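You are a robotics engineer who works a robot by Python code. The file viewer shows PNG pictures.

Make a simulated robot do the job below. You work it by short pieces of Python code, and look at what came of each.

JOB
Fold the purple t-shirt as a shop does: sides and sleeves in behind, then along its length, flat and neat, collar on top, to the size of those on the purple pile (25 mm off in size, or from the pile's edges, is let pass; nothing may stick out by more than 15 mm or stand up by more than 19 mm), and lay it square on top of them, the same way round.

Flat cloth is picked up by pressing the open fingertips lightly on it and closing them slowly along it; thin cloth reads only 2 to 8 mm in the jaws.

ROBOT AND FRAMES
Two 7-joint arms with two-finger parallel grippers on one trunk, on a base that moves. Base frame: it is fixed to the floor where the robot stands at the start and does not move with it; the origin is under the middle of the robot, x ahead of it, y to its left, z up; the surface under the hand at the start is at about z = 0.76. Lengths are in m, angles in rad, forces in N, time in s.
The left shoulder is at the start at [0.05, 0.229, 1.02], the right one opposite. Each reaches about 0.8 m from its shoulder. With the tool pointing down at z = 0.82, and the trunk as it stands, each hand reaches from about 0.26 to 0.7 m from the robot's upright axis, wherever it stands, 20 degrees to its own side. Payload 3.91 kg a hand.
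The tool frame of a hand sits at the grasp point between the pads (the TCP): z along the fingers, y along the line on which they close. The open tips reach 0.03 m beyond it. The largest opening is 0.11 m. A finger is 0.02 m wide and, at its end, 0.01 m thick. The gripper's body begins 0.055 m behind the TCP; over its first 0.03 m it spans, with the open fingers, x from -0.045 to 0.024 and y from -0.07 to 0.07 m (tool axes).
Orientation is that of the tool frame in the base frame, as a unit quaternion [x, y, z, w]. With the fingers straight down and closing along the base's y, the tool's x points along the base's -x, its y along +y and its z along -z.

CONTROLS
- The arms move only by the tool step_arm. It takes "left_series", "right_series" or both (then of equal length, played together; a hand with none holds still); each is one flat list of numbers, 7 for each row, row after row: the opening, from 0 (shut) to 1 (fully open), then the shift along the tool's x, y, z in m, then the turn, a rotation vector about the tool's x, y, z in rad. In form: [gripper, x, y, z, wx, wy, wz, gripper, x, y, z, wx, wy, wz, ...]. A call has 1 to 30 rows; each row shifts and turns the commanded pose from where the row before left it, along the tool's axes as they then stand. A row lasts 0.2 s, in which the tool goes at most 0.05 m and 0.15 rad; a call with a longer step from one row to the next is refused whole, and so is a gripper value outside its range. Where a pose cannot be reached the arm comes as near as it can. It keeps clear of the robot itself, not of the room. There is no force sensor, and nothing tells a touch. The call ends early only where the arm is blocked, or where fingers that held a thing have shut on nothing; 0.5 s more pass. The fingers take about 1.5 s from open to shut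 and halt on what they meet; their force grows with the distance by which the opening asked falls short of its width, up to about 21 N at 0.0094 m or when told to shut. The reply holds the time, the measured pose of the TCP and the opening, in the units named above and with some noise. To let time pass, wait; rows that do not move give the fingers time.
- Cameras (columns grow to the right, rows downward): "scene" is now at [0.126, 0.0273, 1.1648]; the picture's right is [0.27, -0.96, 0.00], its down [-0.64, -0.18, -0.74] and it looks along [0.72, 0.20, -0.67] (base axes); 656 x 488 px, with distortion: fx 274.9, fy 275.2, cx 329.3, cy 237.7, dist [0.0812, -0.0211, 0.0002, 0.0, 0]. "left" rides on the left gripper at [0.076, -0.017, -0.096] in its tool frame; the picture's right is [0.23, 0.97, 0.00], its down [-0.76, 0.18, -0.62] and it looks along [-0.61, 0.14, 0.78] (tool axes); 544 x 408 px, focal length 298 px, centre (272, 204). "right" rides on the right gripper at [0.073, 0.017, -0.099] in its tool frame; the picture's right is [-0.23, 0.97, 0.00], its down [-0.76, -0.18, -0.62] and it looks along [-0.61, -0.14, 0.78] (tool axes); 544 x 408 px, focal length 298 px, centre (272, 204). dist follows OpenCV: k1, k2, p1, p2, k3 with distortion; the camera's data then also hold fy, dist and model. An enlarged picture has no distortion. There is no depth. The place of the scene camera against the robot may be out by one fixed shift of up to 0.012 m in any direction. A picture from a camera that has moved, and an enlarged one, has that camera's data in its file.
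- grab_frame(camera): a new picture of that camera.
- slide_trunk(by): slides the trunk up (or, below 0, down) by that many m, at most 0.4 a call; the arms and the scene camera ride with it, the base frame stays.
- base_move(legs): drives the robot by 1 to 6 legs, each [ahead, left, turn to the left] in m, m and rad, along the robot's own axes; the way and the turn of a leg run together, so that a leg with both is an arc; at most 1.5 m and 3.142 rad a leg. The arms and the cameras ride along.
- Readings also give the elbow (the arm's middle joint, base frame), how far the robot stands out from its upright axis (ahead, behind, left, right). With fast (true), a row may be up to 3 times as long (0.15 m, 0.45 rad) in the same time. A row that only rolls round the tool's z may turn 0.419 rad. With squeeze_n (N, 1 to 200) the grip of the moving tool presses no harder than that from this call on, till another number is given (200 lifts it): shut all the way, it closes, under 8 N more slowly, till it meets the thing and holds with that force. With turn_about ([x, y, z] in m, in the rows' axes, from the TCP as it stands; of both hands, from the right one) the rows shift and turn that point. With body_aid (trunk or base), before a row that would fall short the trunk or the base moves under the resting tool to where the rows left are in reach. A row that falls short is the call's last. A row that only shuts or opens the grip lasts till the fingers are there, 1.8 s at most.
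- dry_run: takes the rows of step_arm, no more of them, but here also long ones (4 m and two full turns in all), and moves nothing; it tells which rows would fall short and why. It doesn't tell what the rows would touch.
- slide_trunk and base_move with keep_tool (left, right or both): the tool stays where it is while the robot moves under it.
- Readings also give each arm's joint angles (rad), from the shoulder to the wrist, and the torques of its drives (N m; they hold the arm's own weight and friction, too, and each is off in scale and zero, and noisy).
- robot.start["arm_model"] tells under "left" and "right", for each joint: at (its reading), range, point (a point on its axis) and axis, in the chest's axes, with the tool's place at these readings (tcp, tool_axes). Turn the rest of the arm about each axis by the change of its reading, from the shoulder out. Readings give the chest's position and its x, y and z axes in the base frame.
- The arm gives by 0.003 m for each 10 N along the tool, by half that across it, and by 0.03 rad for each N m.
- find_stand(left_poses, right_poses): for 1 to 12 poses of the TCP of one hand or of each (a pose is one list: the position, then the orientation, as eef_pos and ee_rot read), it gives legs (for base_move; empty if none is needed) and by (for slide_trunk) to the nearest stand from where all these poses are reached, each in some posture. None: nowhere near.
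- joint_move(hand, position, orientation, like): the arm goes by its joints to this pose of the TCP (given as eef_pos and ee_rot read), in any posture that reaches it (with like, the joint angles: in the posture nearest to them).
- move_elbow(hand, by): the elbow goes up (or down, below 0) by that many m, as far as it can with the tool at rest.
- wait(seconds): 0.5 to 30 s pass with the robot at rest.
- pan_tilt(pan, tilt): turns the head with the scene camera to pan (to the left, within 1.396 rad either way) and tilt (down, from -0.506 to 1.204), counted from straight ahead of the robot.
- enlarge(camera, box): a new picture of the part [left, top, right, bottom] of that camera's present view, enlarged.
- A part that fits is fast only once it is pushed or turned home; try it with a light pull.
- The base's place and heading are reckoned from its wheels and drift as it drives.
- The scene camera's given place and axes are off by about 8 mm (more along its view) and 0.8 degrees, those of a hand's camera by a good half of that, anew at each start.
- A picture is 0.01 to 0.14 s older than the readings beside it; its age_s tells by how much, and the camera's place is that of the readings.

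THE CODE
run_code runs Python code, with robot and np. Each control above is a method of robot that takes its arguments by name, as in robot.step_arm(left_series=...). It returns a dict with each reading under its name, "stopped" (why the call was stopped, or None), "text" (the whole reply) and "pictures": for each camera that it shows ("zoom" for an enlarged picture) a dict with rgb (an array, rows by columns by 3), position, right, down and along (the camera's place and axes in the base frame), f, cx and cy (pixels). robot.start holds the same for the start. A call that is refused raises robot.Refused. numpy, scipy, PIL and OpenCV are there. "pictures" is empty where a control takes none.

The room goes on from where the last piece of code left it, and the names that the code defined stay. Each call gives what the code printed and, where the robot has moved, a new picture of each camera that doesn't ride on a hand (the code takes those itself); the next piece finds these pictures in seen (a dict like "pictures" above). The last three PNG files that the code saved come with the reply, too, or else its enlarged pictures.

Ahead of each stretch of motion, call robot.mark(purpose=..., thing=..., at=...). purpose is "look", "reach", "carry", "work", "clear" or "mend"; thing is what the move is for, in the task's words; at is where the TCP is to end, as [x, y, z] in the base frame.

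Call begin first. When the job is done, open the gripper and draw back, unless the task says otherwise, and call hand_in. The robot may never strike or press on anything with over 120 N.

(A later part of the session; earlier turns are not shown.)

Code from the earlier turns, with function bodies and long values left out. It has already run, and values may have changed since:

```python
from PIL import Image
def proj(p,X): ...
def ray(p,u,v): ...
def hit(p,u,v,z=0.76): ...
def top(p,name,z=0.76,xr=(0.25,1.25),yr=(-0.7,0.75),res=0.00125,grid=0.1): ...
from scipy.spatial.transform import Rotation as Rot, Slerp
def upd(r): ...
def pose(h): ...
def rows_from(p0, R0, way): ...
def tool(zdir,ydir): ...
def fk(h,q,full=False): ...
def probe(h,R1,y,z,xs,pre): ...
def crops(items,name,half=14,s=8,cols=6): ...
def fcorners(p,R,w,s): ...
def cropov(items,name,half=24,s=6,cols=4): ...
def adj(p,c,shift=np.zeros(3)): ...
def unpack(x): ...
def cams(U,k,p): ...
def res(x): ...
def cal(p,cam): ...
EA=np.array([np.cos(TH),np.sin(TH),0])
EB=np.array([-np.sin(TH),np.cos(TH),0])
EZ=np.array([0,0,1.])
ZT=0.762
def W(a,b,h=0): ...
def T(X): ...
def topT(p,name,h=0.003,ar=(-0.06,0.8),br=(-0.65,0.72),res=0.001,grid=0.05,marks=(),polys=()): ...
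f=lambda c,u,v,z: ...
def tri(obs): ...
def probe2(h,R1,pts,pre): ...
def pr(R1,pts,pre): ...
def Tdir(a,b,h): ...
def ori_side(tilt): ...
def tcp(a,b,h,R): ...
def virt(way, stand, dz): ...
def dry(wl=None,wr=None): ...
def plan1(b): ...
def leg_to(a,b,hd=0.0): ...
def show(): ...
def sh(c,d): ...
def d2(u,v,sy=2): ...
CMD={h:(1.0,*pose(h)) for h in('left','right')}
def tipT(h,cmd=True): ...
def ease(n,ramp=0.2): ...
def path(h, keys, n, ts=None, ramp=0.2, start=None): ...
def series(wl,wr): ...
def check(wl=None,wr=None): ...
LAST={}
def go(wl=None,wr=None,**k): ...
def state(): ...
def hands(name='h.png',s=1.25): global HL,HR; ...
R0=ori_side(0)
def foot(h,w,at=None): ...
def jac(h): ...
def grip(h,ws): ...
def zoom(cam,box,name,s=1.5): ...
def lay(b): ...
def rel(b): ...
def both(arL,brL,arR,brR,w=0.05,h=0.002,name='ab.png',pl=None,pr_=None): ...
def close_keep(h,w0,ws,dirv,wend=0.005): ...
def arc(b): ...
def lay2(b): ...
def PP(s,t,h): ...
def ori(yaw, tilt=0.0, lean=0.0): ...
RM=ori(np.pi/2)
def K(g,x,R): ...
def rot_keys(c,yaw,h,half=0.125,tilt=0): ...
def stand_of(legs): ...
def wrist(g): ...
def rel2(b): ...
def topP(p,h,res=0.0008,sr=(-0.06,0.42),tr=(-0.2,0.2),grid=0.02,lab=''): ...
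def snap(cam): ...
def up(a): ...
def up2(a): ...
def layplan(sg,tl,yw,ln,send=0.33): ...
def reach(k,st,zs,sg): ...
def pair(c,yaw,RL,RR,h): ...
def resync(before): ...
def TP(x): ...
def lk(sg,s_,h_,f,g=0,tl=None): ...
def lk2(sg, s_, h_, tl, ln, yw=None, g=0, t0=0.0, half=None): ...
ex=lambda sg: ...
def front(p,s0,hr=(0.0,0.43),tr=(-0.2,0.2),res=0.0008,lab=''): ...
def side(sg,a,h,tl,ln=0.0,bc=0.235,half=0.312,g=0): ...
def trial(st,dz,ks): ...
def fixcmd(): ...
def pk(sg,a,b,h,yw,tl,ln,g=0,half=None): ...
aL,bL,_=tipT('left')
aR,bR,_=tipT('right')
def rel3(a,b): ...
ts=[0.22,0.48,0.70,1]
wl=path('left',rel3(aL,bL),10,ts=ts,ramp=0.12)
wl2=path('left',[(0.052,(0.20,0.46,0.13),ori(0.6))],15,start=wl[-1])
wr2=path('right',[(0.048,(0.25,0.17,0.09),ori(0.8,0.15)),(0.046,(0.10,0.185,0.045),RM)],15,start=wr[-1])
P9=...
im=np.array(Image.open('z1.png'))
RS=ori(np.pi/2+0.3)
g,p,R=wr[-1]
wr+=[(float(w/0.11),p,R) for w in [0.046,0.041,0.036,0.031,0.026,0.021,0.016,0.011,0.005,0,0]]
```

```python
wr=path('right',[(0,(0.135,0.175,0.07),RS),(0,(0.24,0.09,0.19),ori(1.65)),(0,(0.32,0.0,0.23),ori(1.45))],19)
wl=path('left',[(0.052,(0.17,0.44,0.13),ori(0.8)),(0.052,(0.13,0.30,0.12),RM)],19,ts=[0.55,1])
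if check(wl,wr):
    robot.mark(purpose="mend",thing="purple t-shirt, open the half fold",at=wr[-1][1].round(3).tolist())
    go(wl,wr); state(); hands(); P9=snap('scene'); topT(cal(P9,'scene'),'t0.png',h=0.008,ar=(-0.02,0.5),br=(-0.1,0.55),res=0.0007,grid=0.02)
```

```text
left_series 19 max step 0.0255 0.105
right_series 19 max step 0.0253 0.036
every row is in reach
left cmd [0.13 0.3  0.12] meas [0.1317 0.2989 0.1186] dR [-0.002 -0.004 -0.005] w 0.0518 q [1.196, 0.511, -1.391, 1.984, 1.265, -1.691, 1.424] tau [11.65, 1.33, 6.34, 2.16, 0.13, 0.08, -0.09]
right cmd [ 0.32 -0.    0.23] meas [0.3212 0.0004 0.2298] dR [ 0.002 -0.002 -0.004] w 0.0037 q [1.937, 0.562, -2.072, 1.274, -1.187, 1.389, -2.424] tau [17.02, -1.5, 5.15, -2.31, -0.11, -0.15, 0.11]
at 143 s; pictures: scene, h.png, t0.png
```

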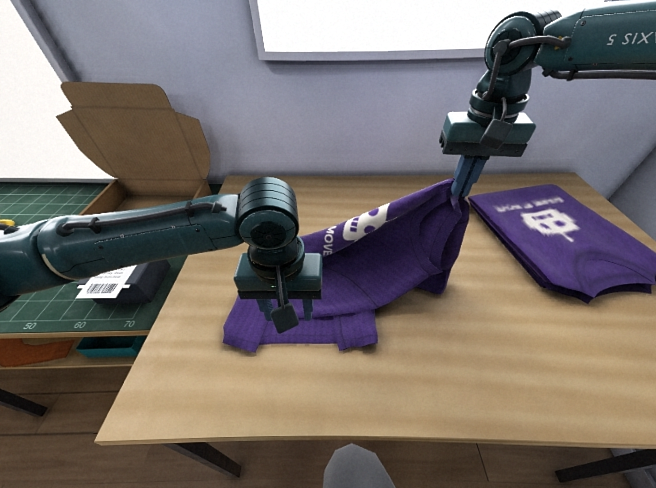

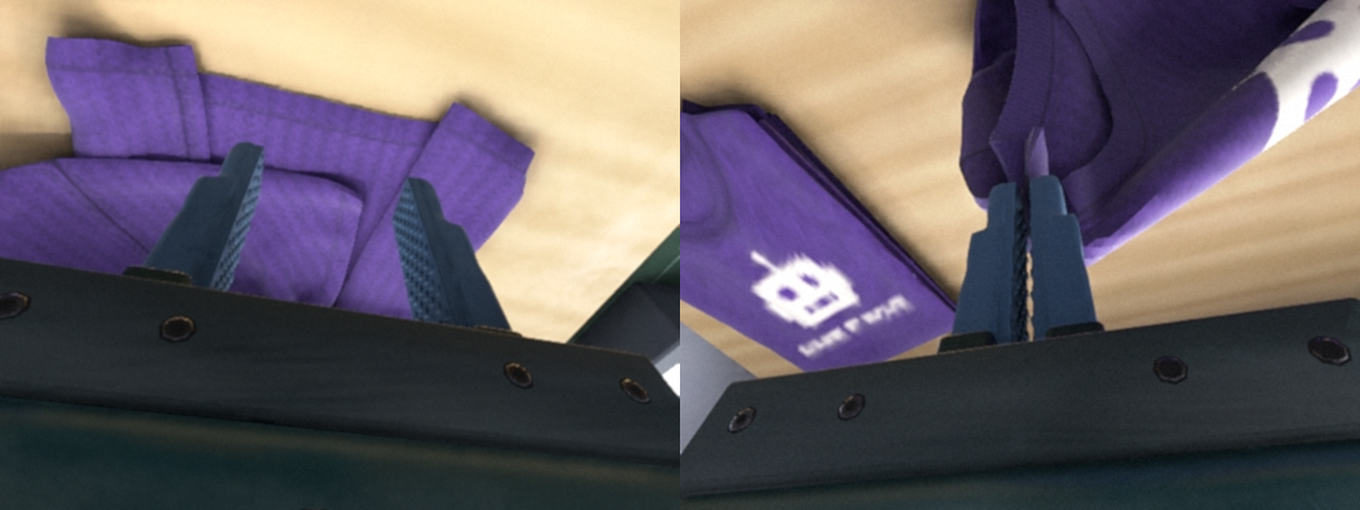

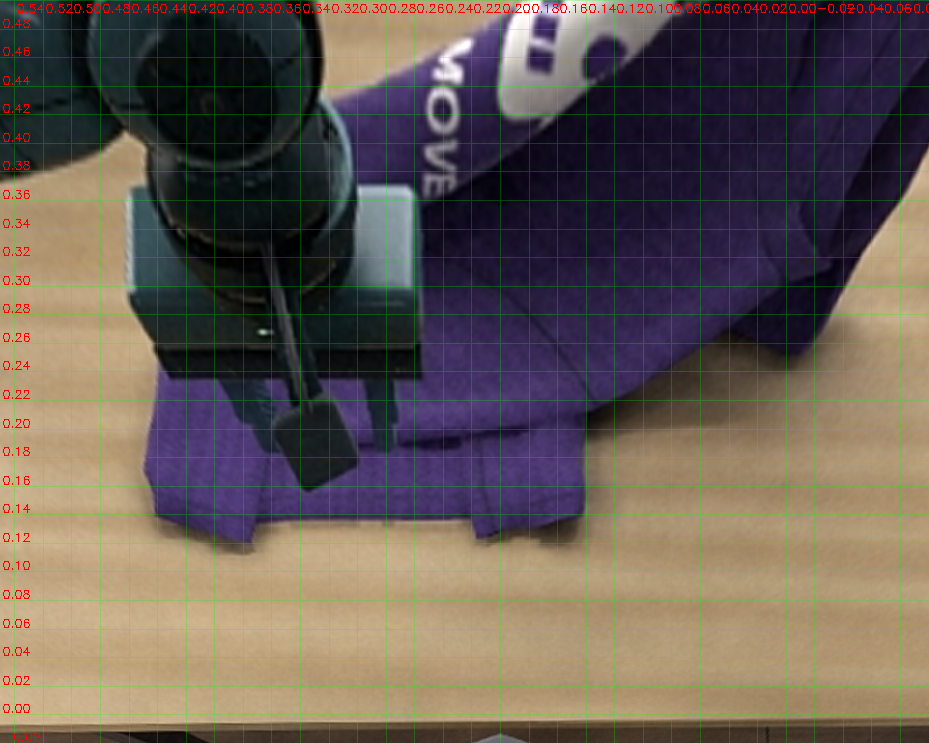

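```python
topT(cal(HL,'left'),'a.png',h=0.008,ar=(0.08,0.26),br=(0.1,0.3),res=0.0004,grid=0.02)
cl=cal(HL,'left')
for uv in[(47,37),(190,45),(75,158)]: print(T(hit(cl,uv[0]/1.25,uv[1]/1.25,ZT+0.008)).round(4))
wl=path('left',[(0.054,(0.15,0.19,0.06),RM),(0.054,(0.158,0.158,0.022),RM),(0.054,(0.158,0.157,0.0025),RM)],14,ts=[0.55,0.82,1])
if check(wl,None):
    robot.mark(purpose="mend",thing="purple t-shirt, pinch the hem's corner",at=wl[-1][1].round(3).tolist())
    go(wl,None); state(); hands()
```

```text
[0.137  0.1371 0.008 ]
[0.1229 0.214  0.008 ]
[0.2102 0.1375 0.008 ]
left_series 14 max step 0.0211 0.0
every row is in reach
left cmd [0.158  0.157  0.0025] meas [0.1603 0.1562 0.0045] dR [-0.01  -0.003 -0.007] w 0.0552 q [1.075, 0.014, -1.55, 1.358, 1.077, -1.492, 1.363] tau [10.22, -1.43, 3.65, 1.45, 0.06, 0.49, -0.06]
right cmd [ 0.32 -0.    0.23] meas [0.3209 0.0007 0.2303] dR [ 0.002 -0.006 -0.006] w 0.0037 q [1.937, 0.562, -2.072, 1.274, -1.187, 1.389, -2.423] tau [16.27, -1.0, 5.33, -2.08, -0.06, -0.07, 0.06]
at 146 s; pictures: scene, a.png, h.png
```

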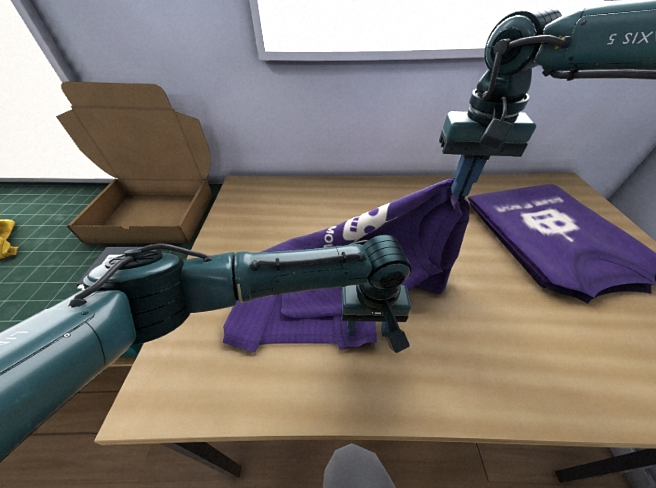

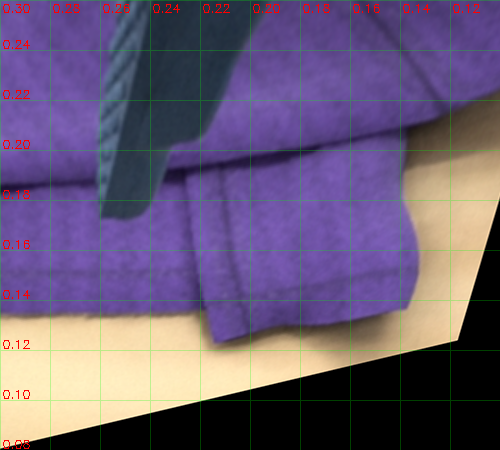

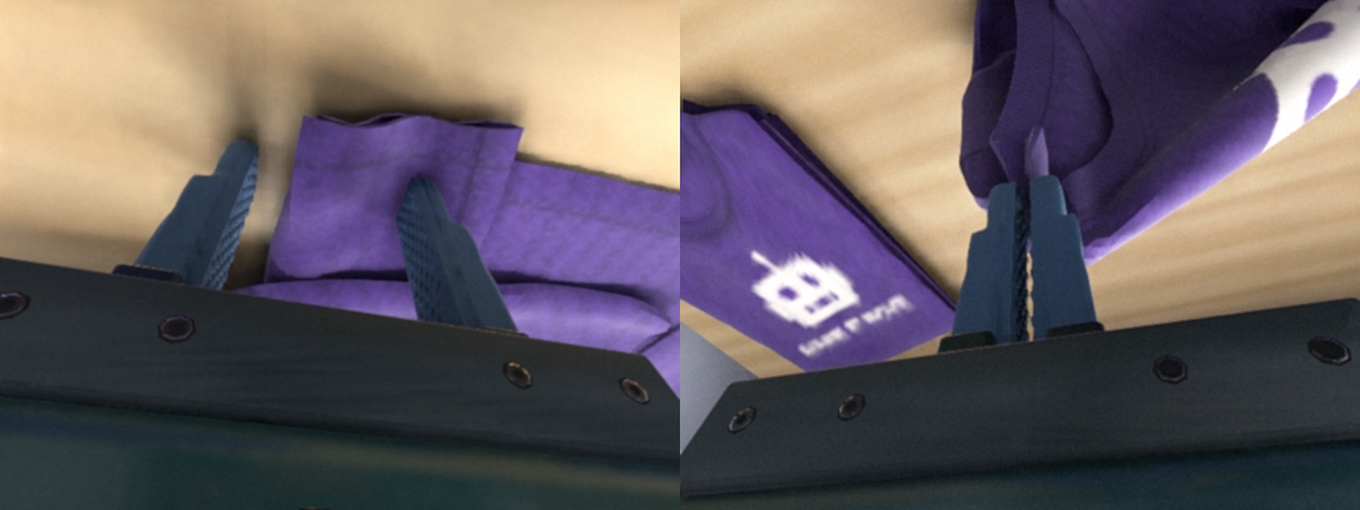

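```python
g,p,R=CMD['left']
wl=[(float(w/0.11),p+EB*0.25*(0.054-max(w,0.008))-EZ*0.0003*i**0.5,R) for i,w in enumerate([0.049,0.044,0.039,0.034,0.029,0.024,0.019,0.014,0.008,0,0])]
go(wl,None); state(); hands()
```

```text
left cmd [0.158  0.1685 0.0016] meas [0.1604 0.1659 0.0052] dR [ 0.     0.    -0.003] w 0.0065 q [1.072, 0.054, -1.541, 1.396, 1.08, -1.489, 1.354] tau [9.1, 0.35, 2.85, 0.98, -0.05, -0.03, -0.02]
right cmd [ 0.32 -0.    0.23] meas [0.3208 0.0006 0.2303] dR [ 0.002 -0.006 -0.006] w 0.0037 q [1.939, 0.562, -2.07, 1.274, -1.187, 1.389, -2.423] tau [16.72, -1.13, 5.25, -2.36, 0.01, -0.02, 0.08]
at 153 s; pictures: scene, h.png
```

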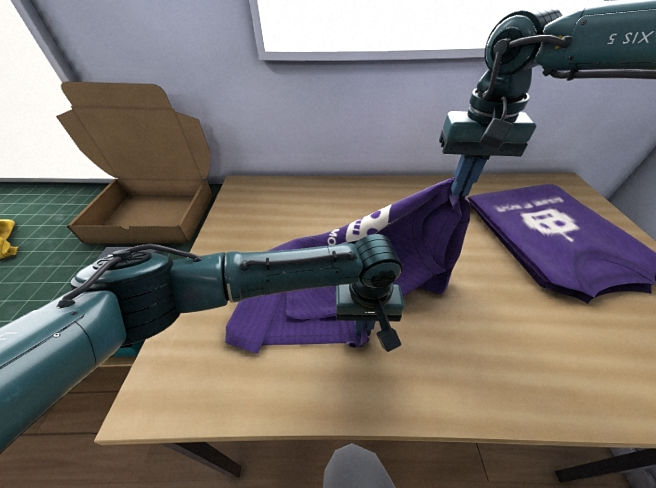

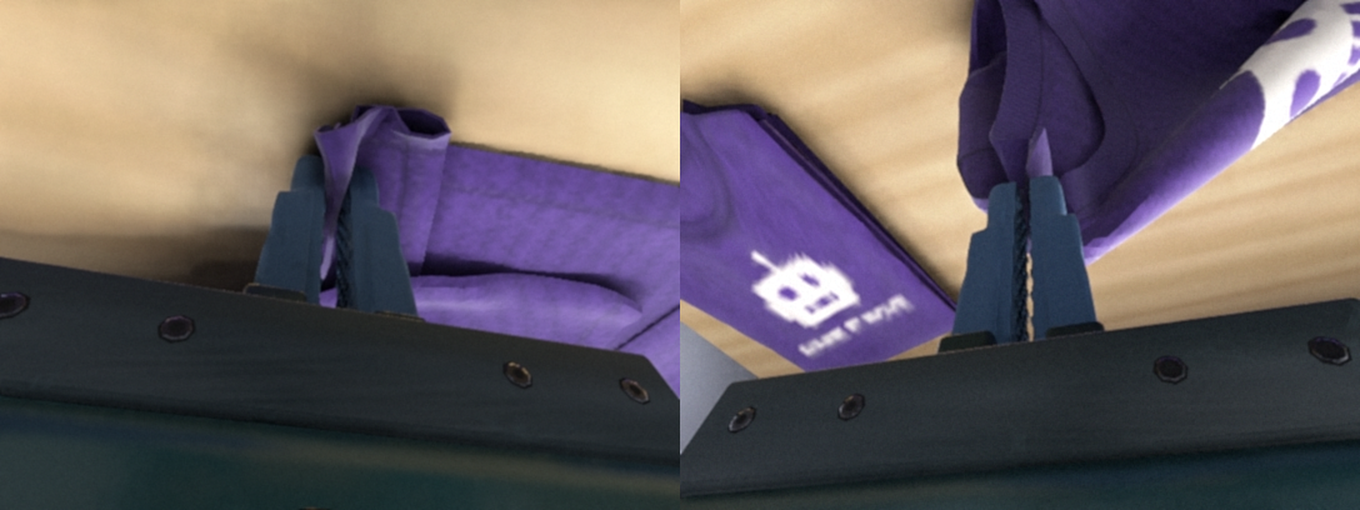

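```python
def orz(yaw,tilt,lean=0.0):
    # fingers tilted away from the robot by tilt and to the left by lean, jaws' line at yaw
    return Rot.from_rotvec(-EB*tilt)*Rot.from_rotvec(EA*lean)*ori(yaw)
wr=path('right',[(0,(0.35,0.10,0.33),orz(1.45,0.2)),(0,(0.35,0.21,0.44),orz(1.45,0.45,0.1))],18)
wl=path('left',[(0,(0.12,0.155,0.06),RM),(0,(0.08,0.13,0.16),RM),(0,(0.075,0.12,0.33),ori(1.45))],18,ts=[0.35,0.65,1])
if check(wl,wr):
    robot.mark(purpose="mend",thing="purple t-shirt, lift it by one edge so that the other side falls open",at=wr[-1][1].round(3).tolist())
    go(wl,wr); state(); hands()
```

```text
left_series 18 max step 0.0328 0.022
right_series 18 max step 0.0199 0.033
every row is in reach
left cmd [0.075 0.12  0.33 ] meas [0.0766 0.1173 0.3279] dR [-0.004  0.002 -0.004] w 0.005 q [1.822, -0.089, -1.354, 1.588, 1.831, -1.758, 1.609] tau [11.81, 2.94, 6.74, -1.23, 0.12, -0.02, -0.05]
right cmd [0.35 0.21 0.44] meas [0.3503 0.2112 0.4394] dR [0.003 0.004 0.001] w 0.0037 q [2.222, 0.159, -1.895, 1.117, -1.197, 1.33, -2.129] tau [16.39, 2.01, 4.63, -3.26, -0.25, -0.5, 0.11]
at 157 s; pictures: scene, h.png
```

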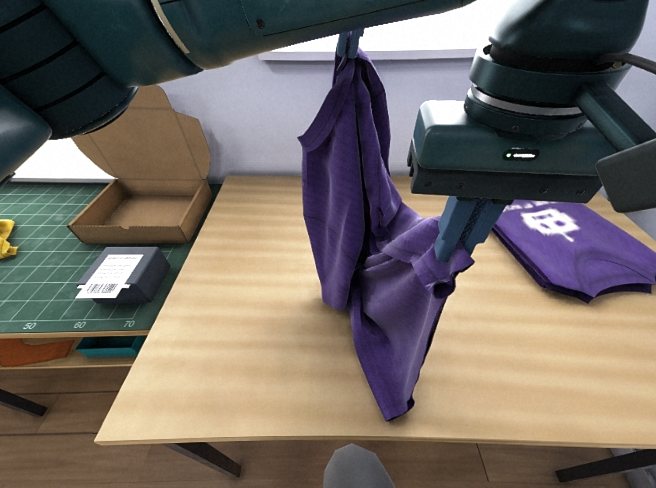

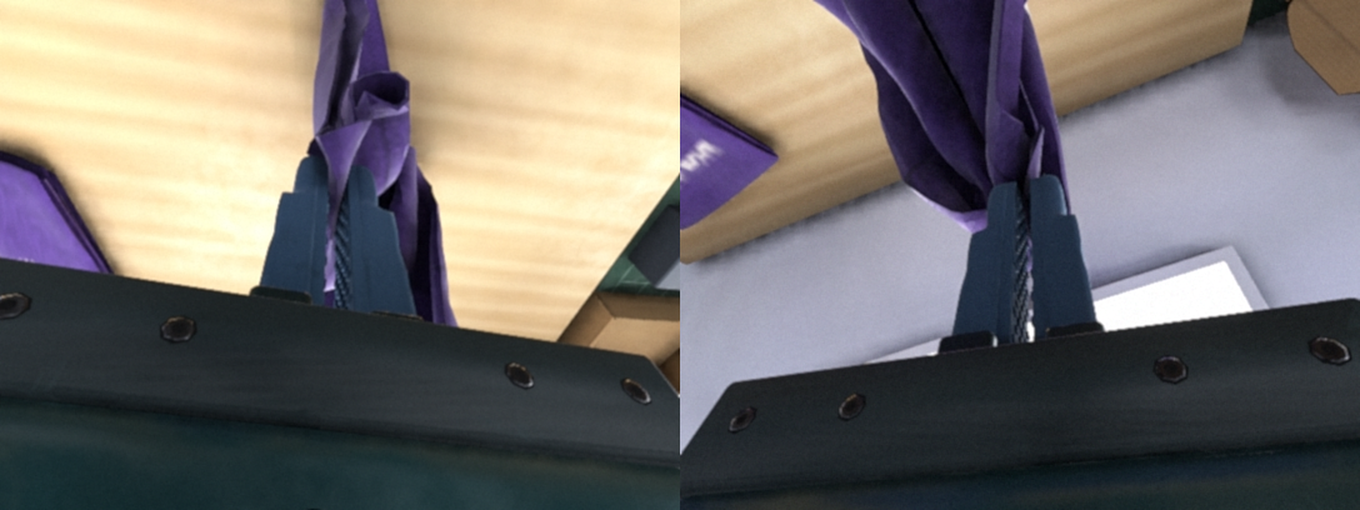

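```python
wr=path('right',[(0,(0.29,0.06,0.51),orz(1.5,0.5,0.1)),(0,(0.14,-0.075,0.55),orz(1.5,0.55,0.1))],24,ts=[0.5,1],ramp=0.3)
wl=path('left',[(0,(0.09,0.30,0.46),orz(0.7,0.25,-0.05)),(0,(0.14,0.535,0.55),orz(0,0.55,-0.1))],24,ts=[0.5,1],ramp=0.3)
if check(wl,wr):
    go(wl,wr); state(); hands()
```

```text
left_series 24 max step 0.0278 0.085
right_series 24 max step 0.023 0.008
every row is in reach
left cmd [0.14  0.535 0.55 ] meas [0.1401 0.5315 0.5494] dR [-0.001  0.008 -0.004] w 0.005 q [2.389, 1.121, -1.368, 1.822, 1.88, -1.901, -0.784] tau [7.17, -4.05, 4.39, -2.36, -0.55, 0.11, -0.05]
right cmd [ 0.14  -0.075  0.55 ] meas [ 0.1411 -0.0738  0.5499] dR [ 0.003  0.003 -0.005] w 0.004 q [2.693, 1.119, -1.745, 1.822, -1.168, 1.778, -2.328] tau [8.39, -6.07, 3.99, -3.08, -0.71, -0.2, 0.06]
at 165 s; pictures: scene, h.png
```

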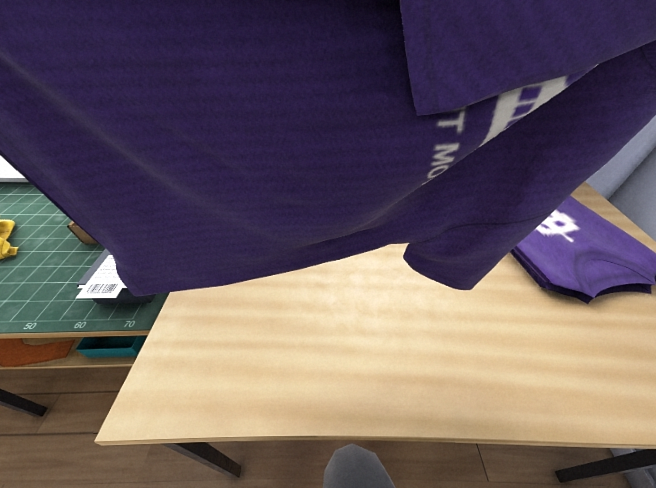

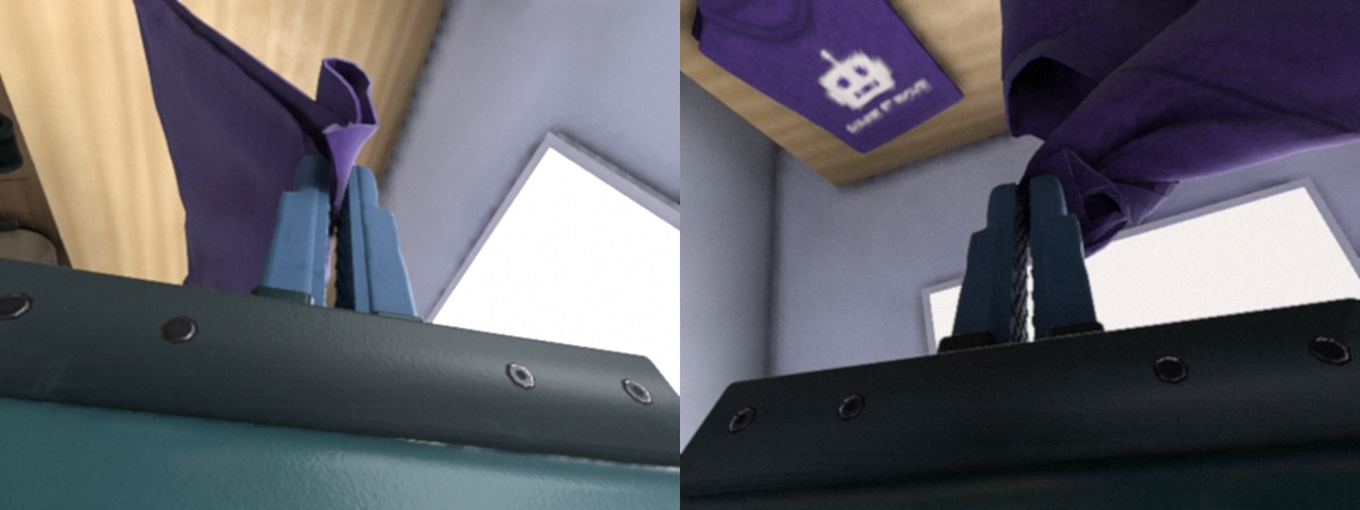

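```python
robot.mark(purpose="look",thing="purple t-shirt",at=CMD['right'][1].round(3).tolist())
r=upd(robot.pan_tilt(pan=-0.1,tilt=0.42))
Pq=snap('scene'); im=(255*(Pq['rgb']/255.)**0.6).astype(np.uint8); Image.fromarray(im).resize((1312,976),Image.LANCZOS).save('s.png')
```

```text
at 166 s; pictures: scene, s.png
```

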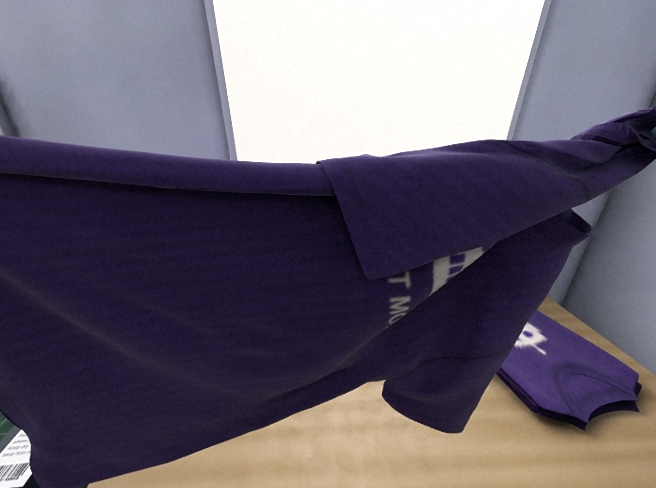

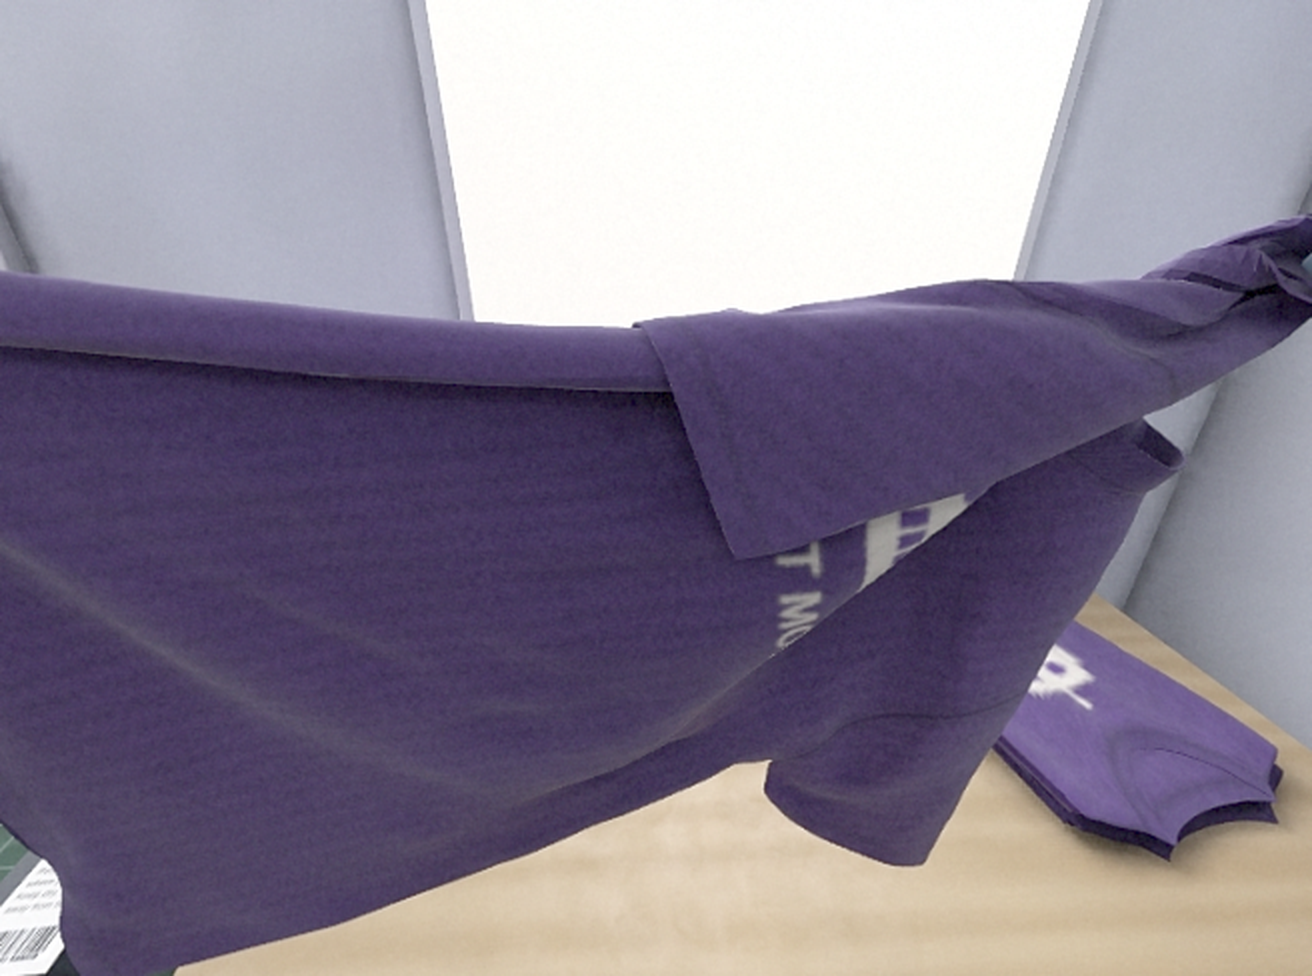

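```python
def zoomb(cam,box,name,s=1.8,gm=0.55):
    z=robot.enlarge(camera=cam,box=box)['pictures']['zoom']; im=(255*(z['rgb']/255.)**gm).astype(np.uint8)
    Image.fromarray(im).resize((int(im.shape[1]*s),int(im.shape[0]*s)),Image.LANCZOS).save(name); return z
r=upd(robot.pan_tilt(pan=-0.55,tilt=0.40))
zoomb('scene',[220,40,580,380],'z1.png',1.9); zoomb('right',[230,0,544,235],'z2.png',1.8); zoomb('left',[100,0,400,235],'z3.png',1.5);
```

```text
at 168 s; pictures: scene, z1.png, z2.png, z3.png
```

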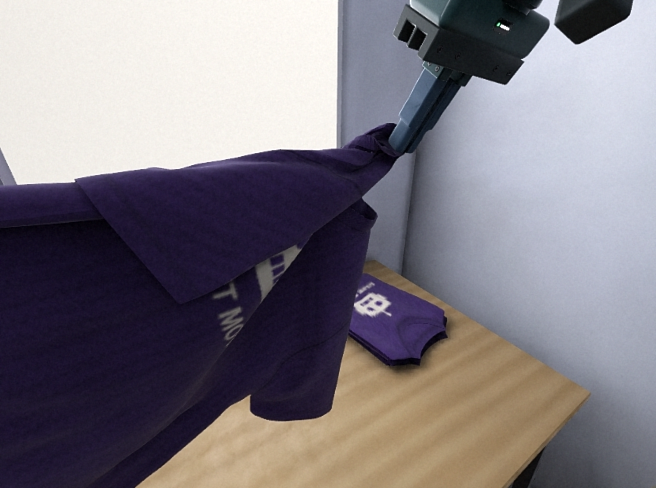

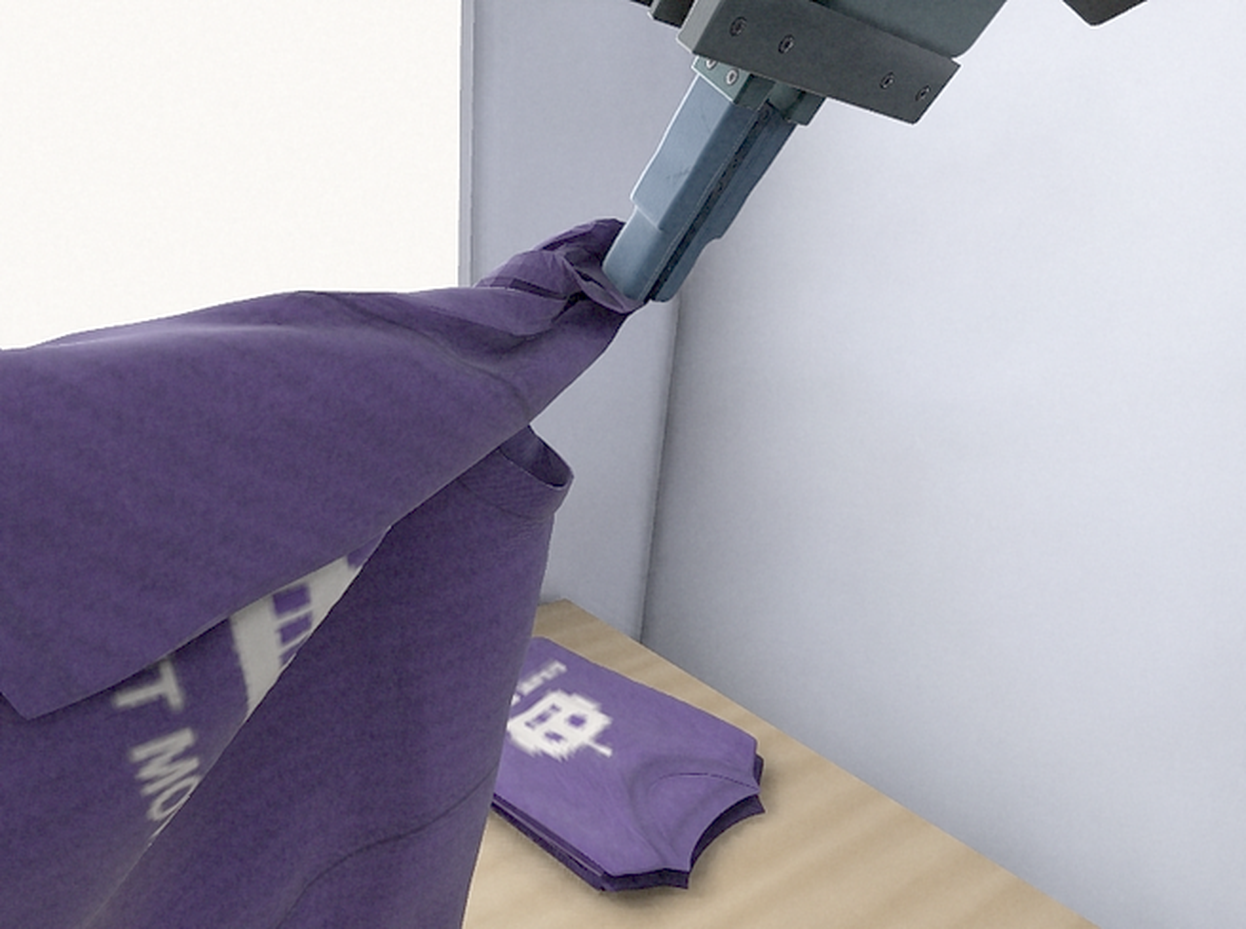

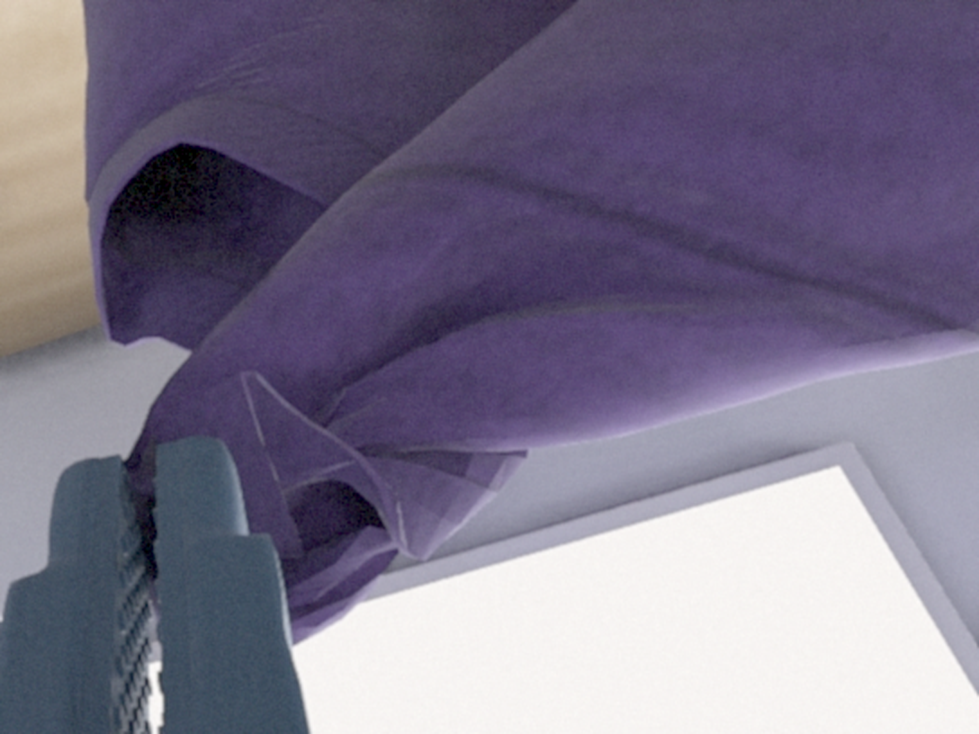

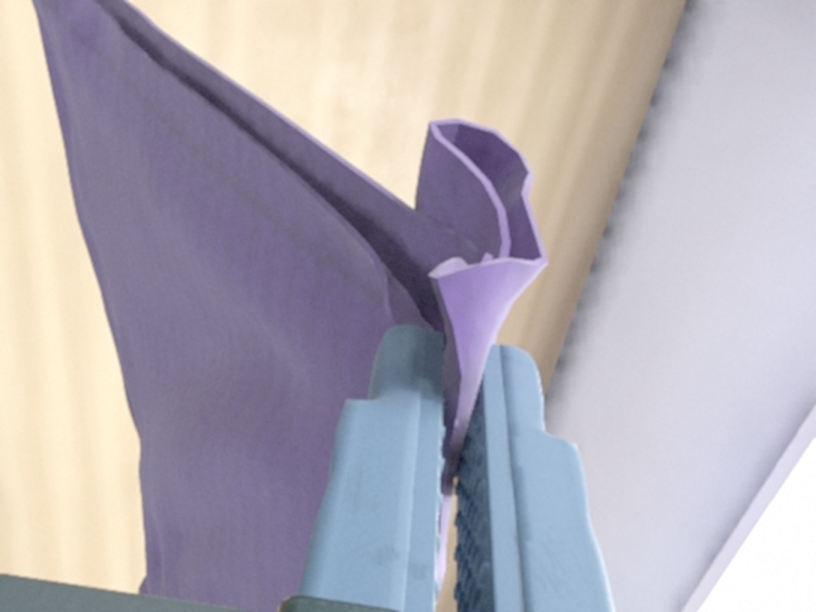

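```python
wr=path('right',[(0,(0.14,-0.085,0.55),orz(2.05,0.55,0.1))],8)
wl=path('left',[(0,(0.14,0.545,0.55),orz(0,0.55,-0.1))],8)
if check(wl,wr):
    robot.mark(purpose="mend",thing="purple t-shirt, draw the held edge straight",at=wr[-1][1].round(3).tolist())
    go(wl,wr); state(); hands(); zoomb('scene',[0,20,656,488],'z1.png',1.9);
```

```text
left_series 8 max step 0.0014 0.0
right_series 8 max step 0.0014 0.079
every row is in reach
left cmd [0.14  0.545 0.55 ] meas [0.1399 0.5407 0.5501] dR [-0.001  0.008 -0.006] w 0.005 q [2.388, 1.136, -1.363, 1.81, 1.874, -1.911, -0.81] tau [7.53, -3.74, 4.36, -2.5, -0.53, 0.18, -0.07]
right cmd [ 0.14  -0.085  0.55 ] meas [ 0.1406 -0.0834  0.55  ] dR [-0.003  0.002 -0.002] w 0.0037 q [2.634, 1.145, -1.669, 1.812, -1.189, 1.812, -2.896] tau [7.49, -5.64, 4.0, -3.21, -0.63, -0.26, 0.07]
at 171 s; pictures: scene, h.png, z1.png
```

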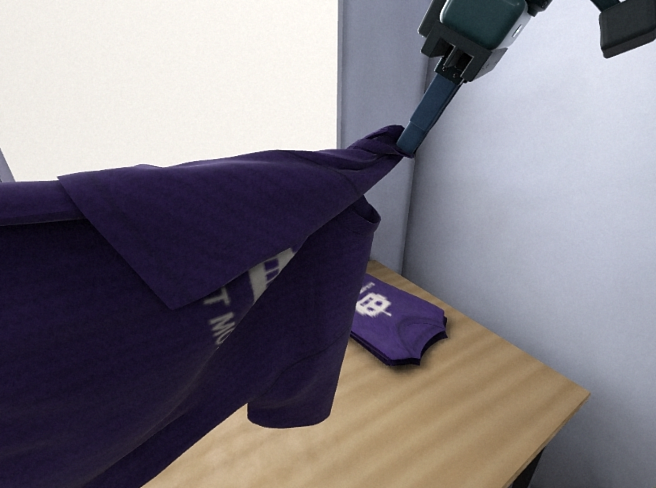

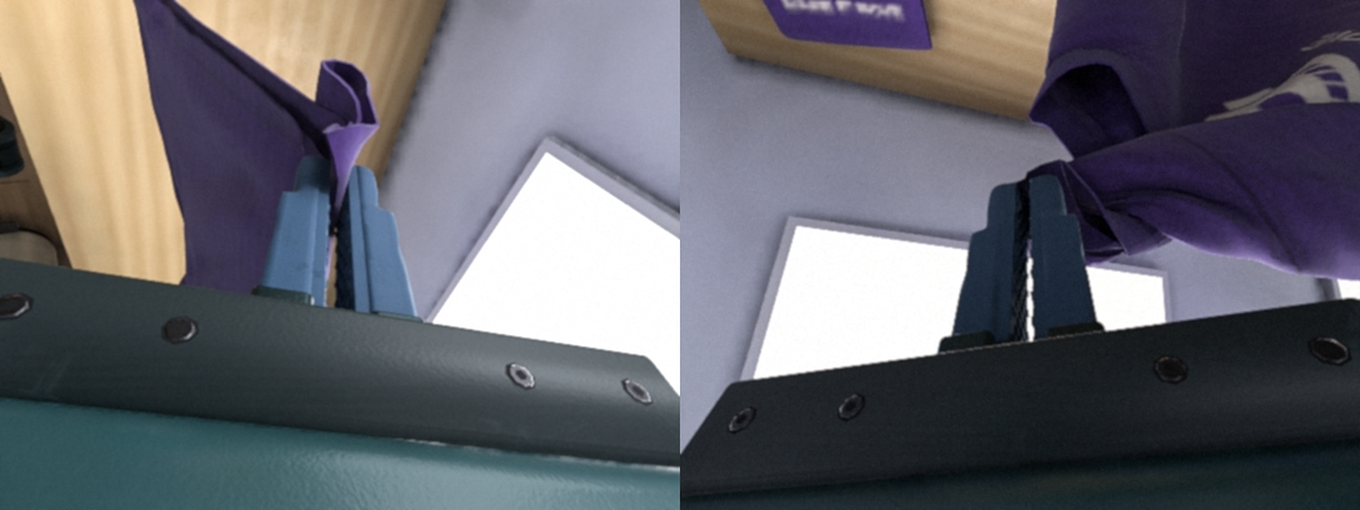

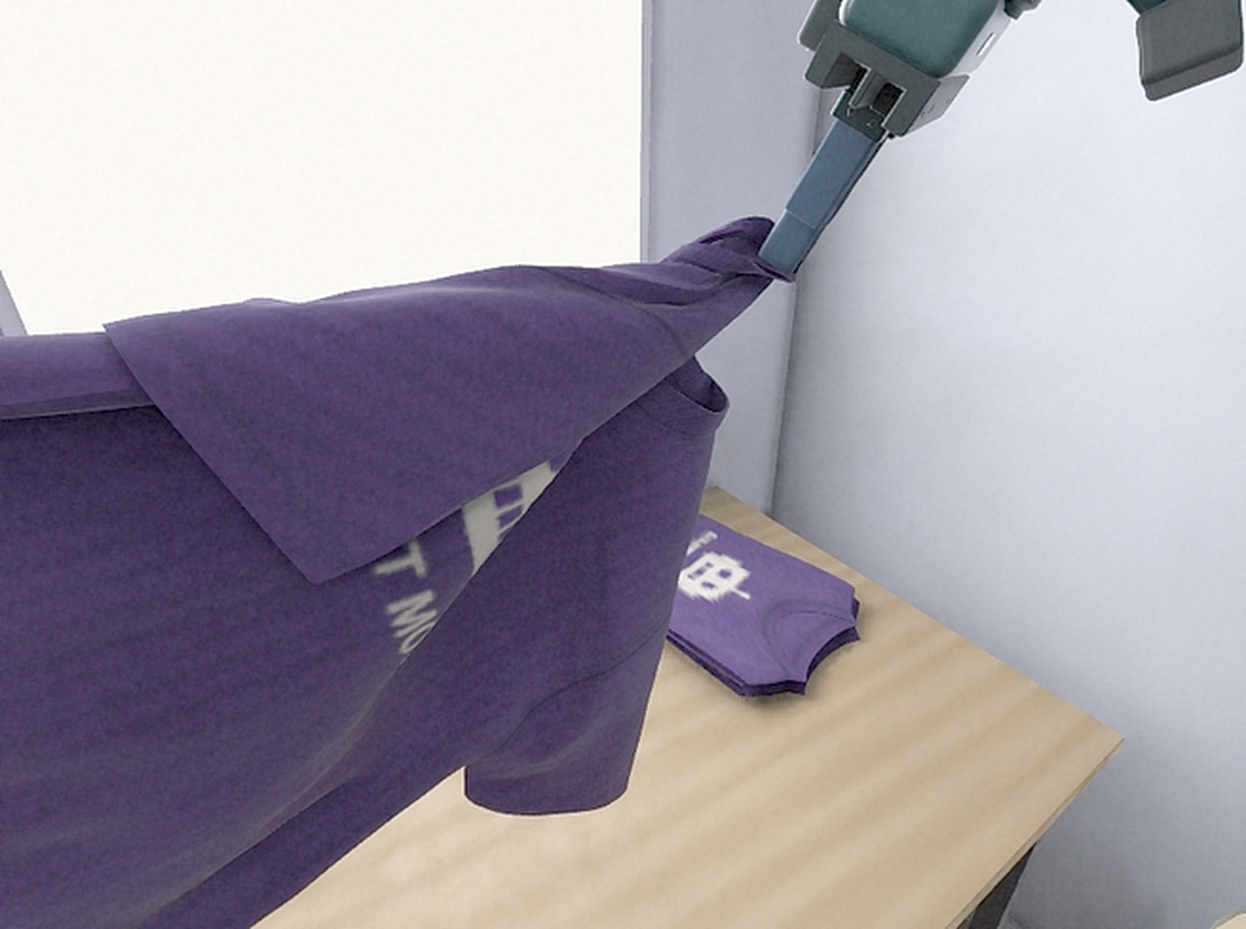

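```python
r=upd(robot.pan_tilt(pan=0.0,tilt=0.78))
ts=[0.16,0.30,0.52,0.76,1]
KL=[(0,(0.05,0.542,0.555),orz(0,0.55,-0.2)),(0,(0.045,0.542,0.48),orz(0,0.4,-0.2)),(0,(0.15,0.542,0.335),orz(0,0.35,-0.1)),(0,(0.31,0.542,0.175),orz(0,0.45,-0.05)),(0,(0.47,0.542,0.022),orz(0,0.62,0))]
KR=[(0,(0.02,-0.078,0.49),orz(2.05,0.4,0.25)),(0,(0.025,-0.078,0.41),orz(2.0,0.25,0.2)),(0,(0.12,-0.079,0.285),orz(1.9,0.2,0.1)),(0,(0.26,-0.079,0.15),orz(1.7,0.25,0.05)),(0,(0.41,-0.079,0.02),orz(1.4,0.35,0))]
wl=path('left',KL,38,ts=ts,ramp=0.12); wr=path('right',KR,38,ts=ts,ramp=0.12)
dd=[np.linalg.norm((a[1]+a[2].apply([0,0,.03]))-(b[1]+b[2].apply([0,0,.03]))) for a,b in zip(wl,wr)]; print(np.round(dd[::3],3))
t=dry(wl[1::2],wr[1::2]); print(t)
if 'short' not in t:
    robot.mark(purpose="mend",thing="purple t-shirt, lay it front up with the near side open",at=wr[-1][1].round(3).tolist())
    go(wl[:8],wr[:8]); Pq=snap('scene'); Image.fromarray((255*(Pq['rgb']/255.)**0.6).astype(np.uint8)).save('s.png')
    if not LAST['stopped']: go(wl[8:],wr[8:])
    state(); hands(); P9=snap('scene'); topT(cal(P9,'scene'),'t0.png',h=0.005,ar=(-0.08,0.56),br=(-0.25,0.65),res=0.0007)
```

```text
[0.629 0.625 0.624 0.625 0.624 0.624 0.624 0.623 0.623 0.624 0.624 0.624
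 0.624]
every row is in reach
left cmd [0.47  0.542 0.022] meas [0.4699 0.542  0.0222] dR [-0.002  0.003 -0.001] w 0.005 q [1.283, 0.51, -1.801, 0.761, 1.375, -0.548, -1.11] tau [16.53, 3.85, 4.39, -1.38, -0.41, 0.46, -0.03]
right cmd [ 0.41  -0.079  0.02 ] meas [ 0.4107 -0.0784  0.0204] dR [-0.    -0.    -0.002] w 0.004 q [1.414, 0.565, -1.979, 0.932, -1.543, 0.775, -2.524] tau [17.53, 2.52, 3.68, -1.92, -0.4, -0.26, 0.08]
at 181 s; pictures: scene, s.png, h.png, t0.png
```

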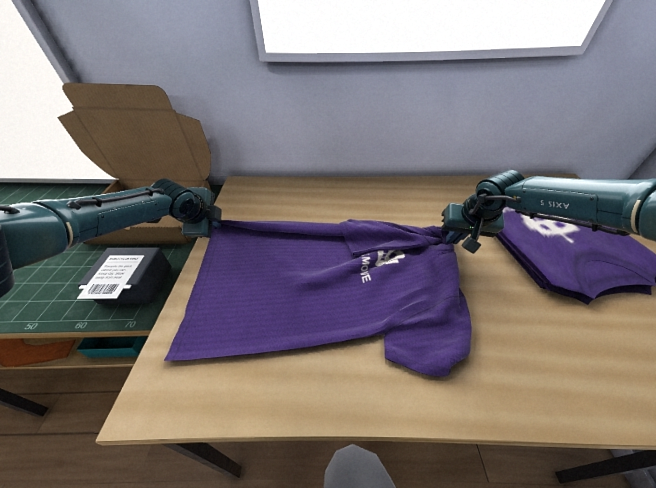

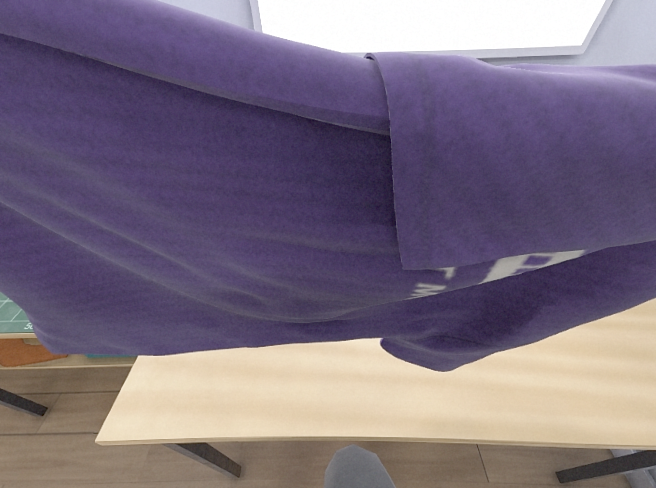

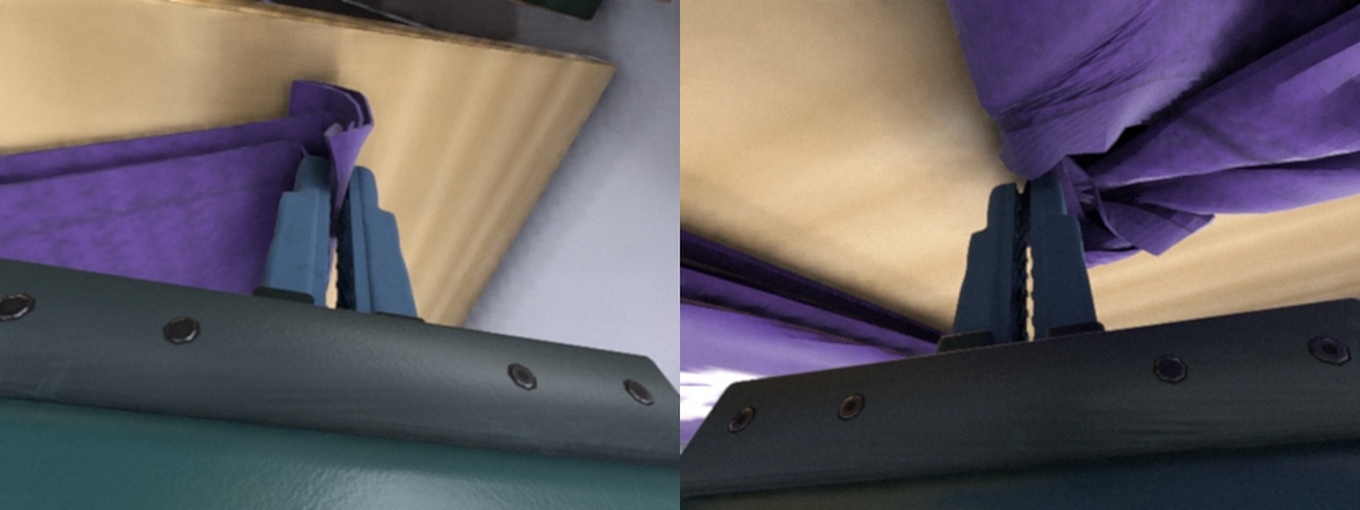

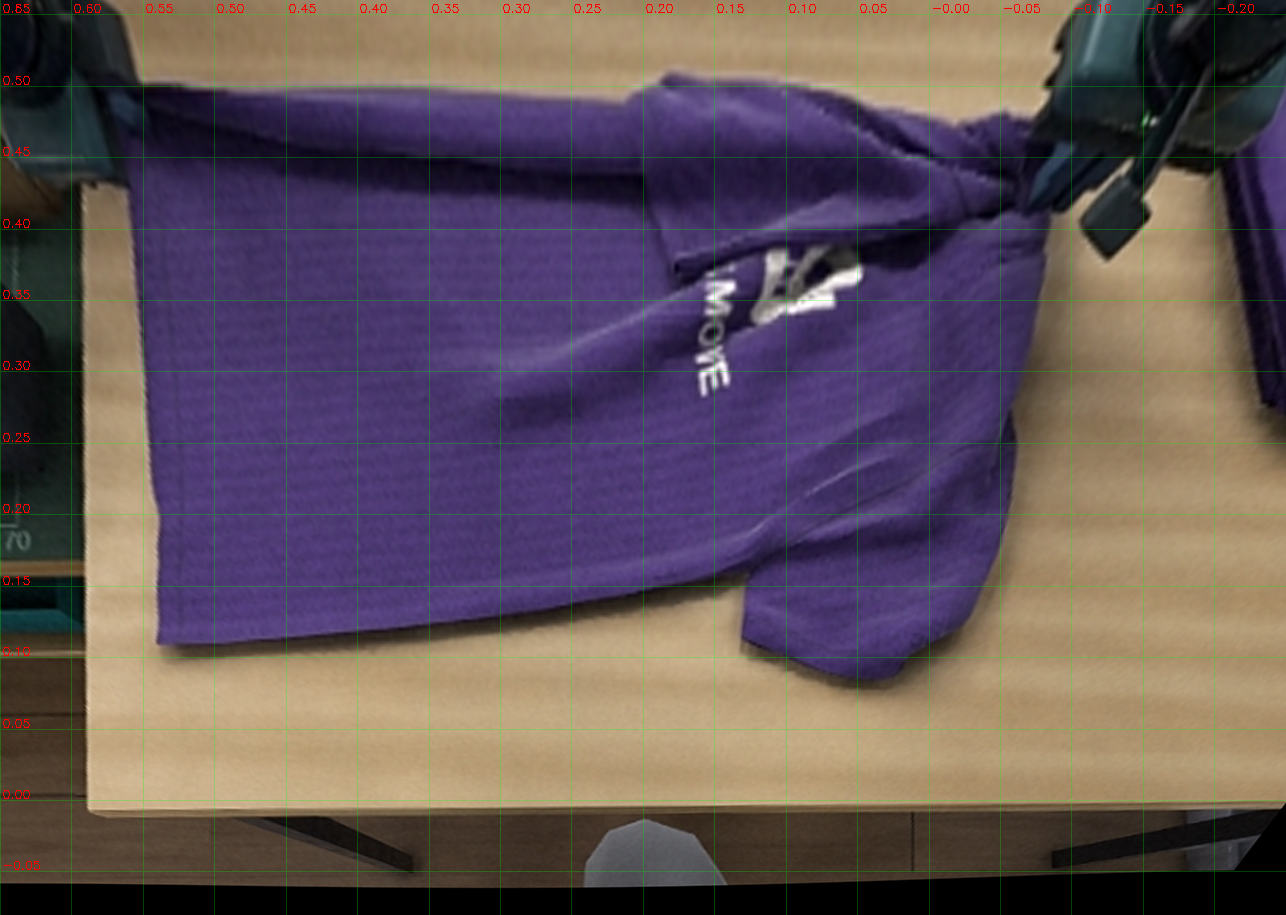

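```python
fixcmd()
wl=path('left',[(0.03,(0.472,0.542,0.026),orz(0,0.6)),(0.05,(0.462,0.542,0.065),orz(0,0.5)),(0.052,(0.33,0.53,0.085),orz(0,0.15)),(0.052,(0.225,0.52,0.06),R0)],20,ts=[0.15,0.35,0.7,1],ramp=0.12)
wr=path('right',[(0.03,(0.41,-0.082,0.022),orz(1.4,0.35)),(0.05,(0.405,-0.088,0.07),orz(1.35,0.3)),(0.052,(0.36,-0.08,0.11),orz(0.65,0.1)),(0.052,(0.31,-0.07,0.10),R0)],20,ts=[0.15,0.35,0.68,1],ramp=0.12)
if check(wl,wr):
    robot.mark(purpose="mend",thing="purple t-shirt, let go and reach the new near fold line",at=wr[-1][1].round(3).tolist())
    go(wl,wr); state(); hands(); P9=snap('scene'); topT(cal(P9,'scene'),'t0.png',h=0.005,ar=(-0.08,0.56),br=(-0.25,0.65),res=0.0007)
    zoomb('scene',[345,205,505,390],'z1.png',1.8,0.75)
```

```text
left_series 20 max step 0.0246 0.055
right_series 20 max step 0.0173 0.121
every row is in reach
left cmd [0.225 0.52  0.06 ] meas [0.2255 0.5189 0.0603] dR [-0.003  0.005 -0.003] w 0.0518 q [1.539, 0.92, -1.934, 1.656, 1.511, -1.189, -0.82] tau [12.21, 0.6, 6.36, 0.05, 0.13, -0.05, -0.09]
right cmd [ 0.31 -0.07  0.1 ] meas [ 0.3098 -0.0708  0.0993] dR [ 0.    -0.003 -0.003] w 0.0518 q [1.67, 0.714, -2.046, 1.276, -1.372, 1.206, -1.063] tau [15.52, -0.25, 5.31, -1.51, 0.05, -0.13, -0.02]
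at 186 s; pictures: scene, h.png, t0.png, z1.png
```

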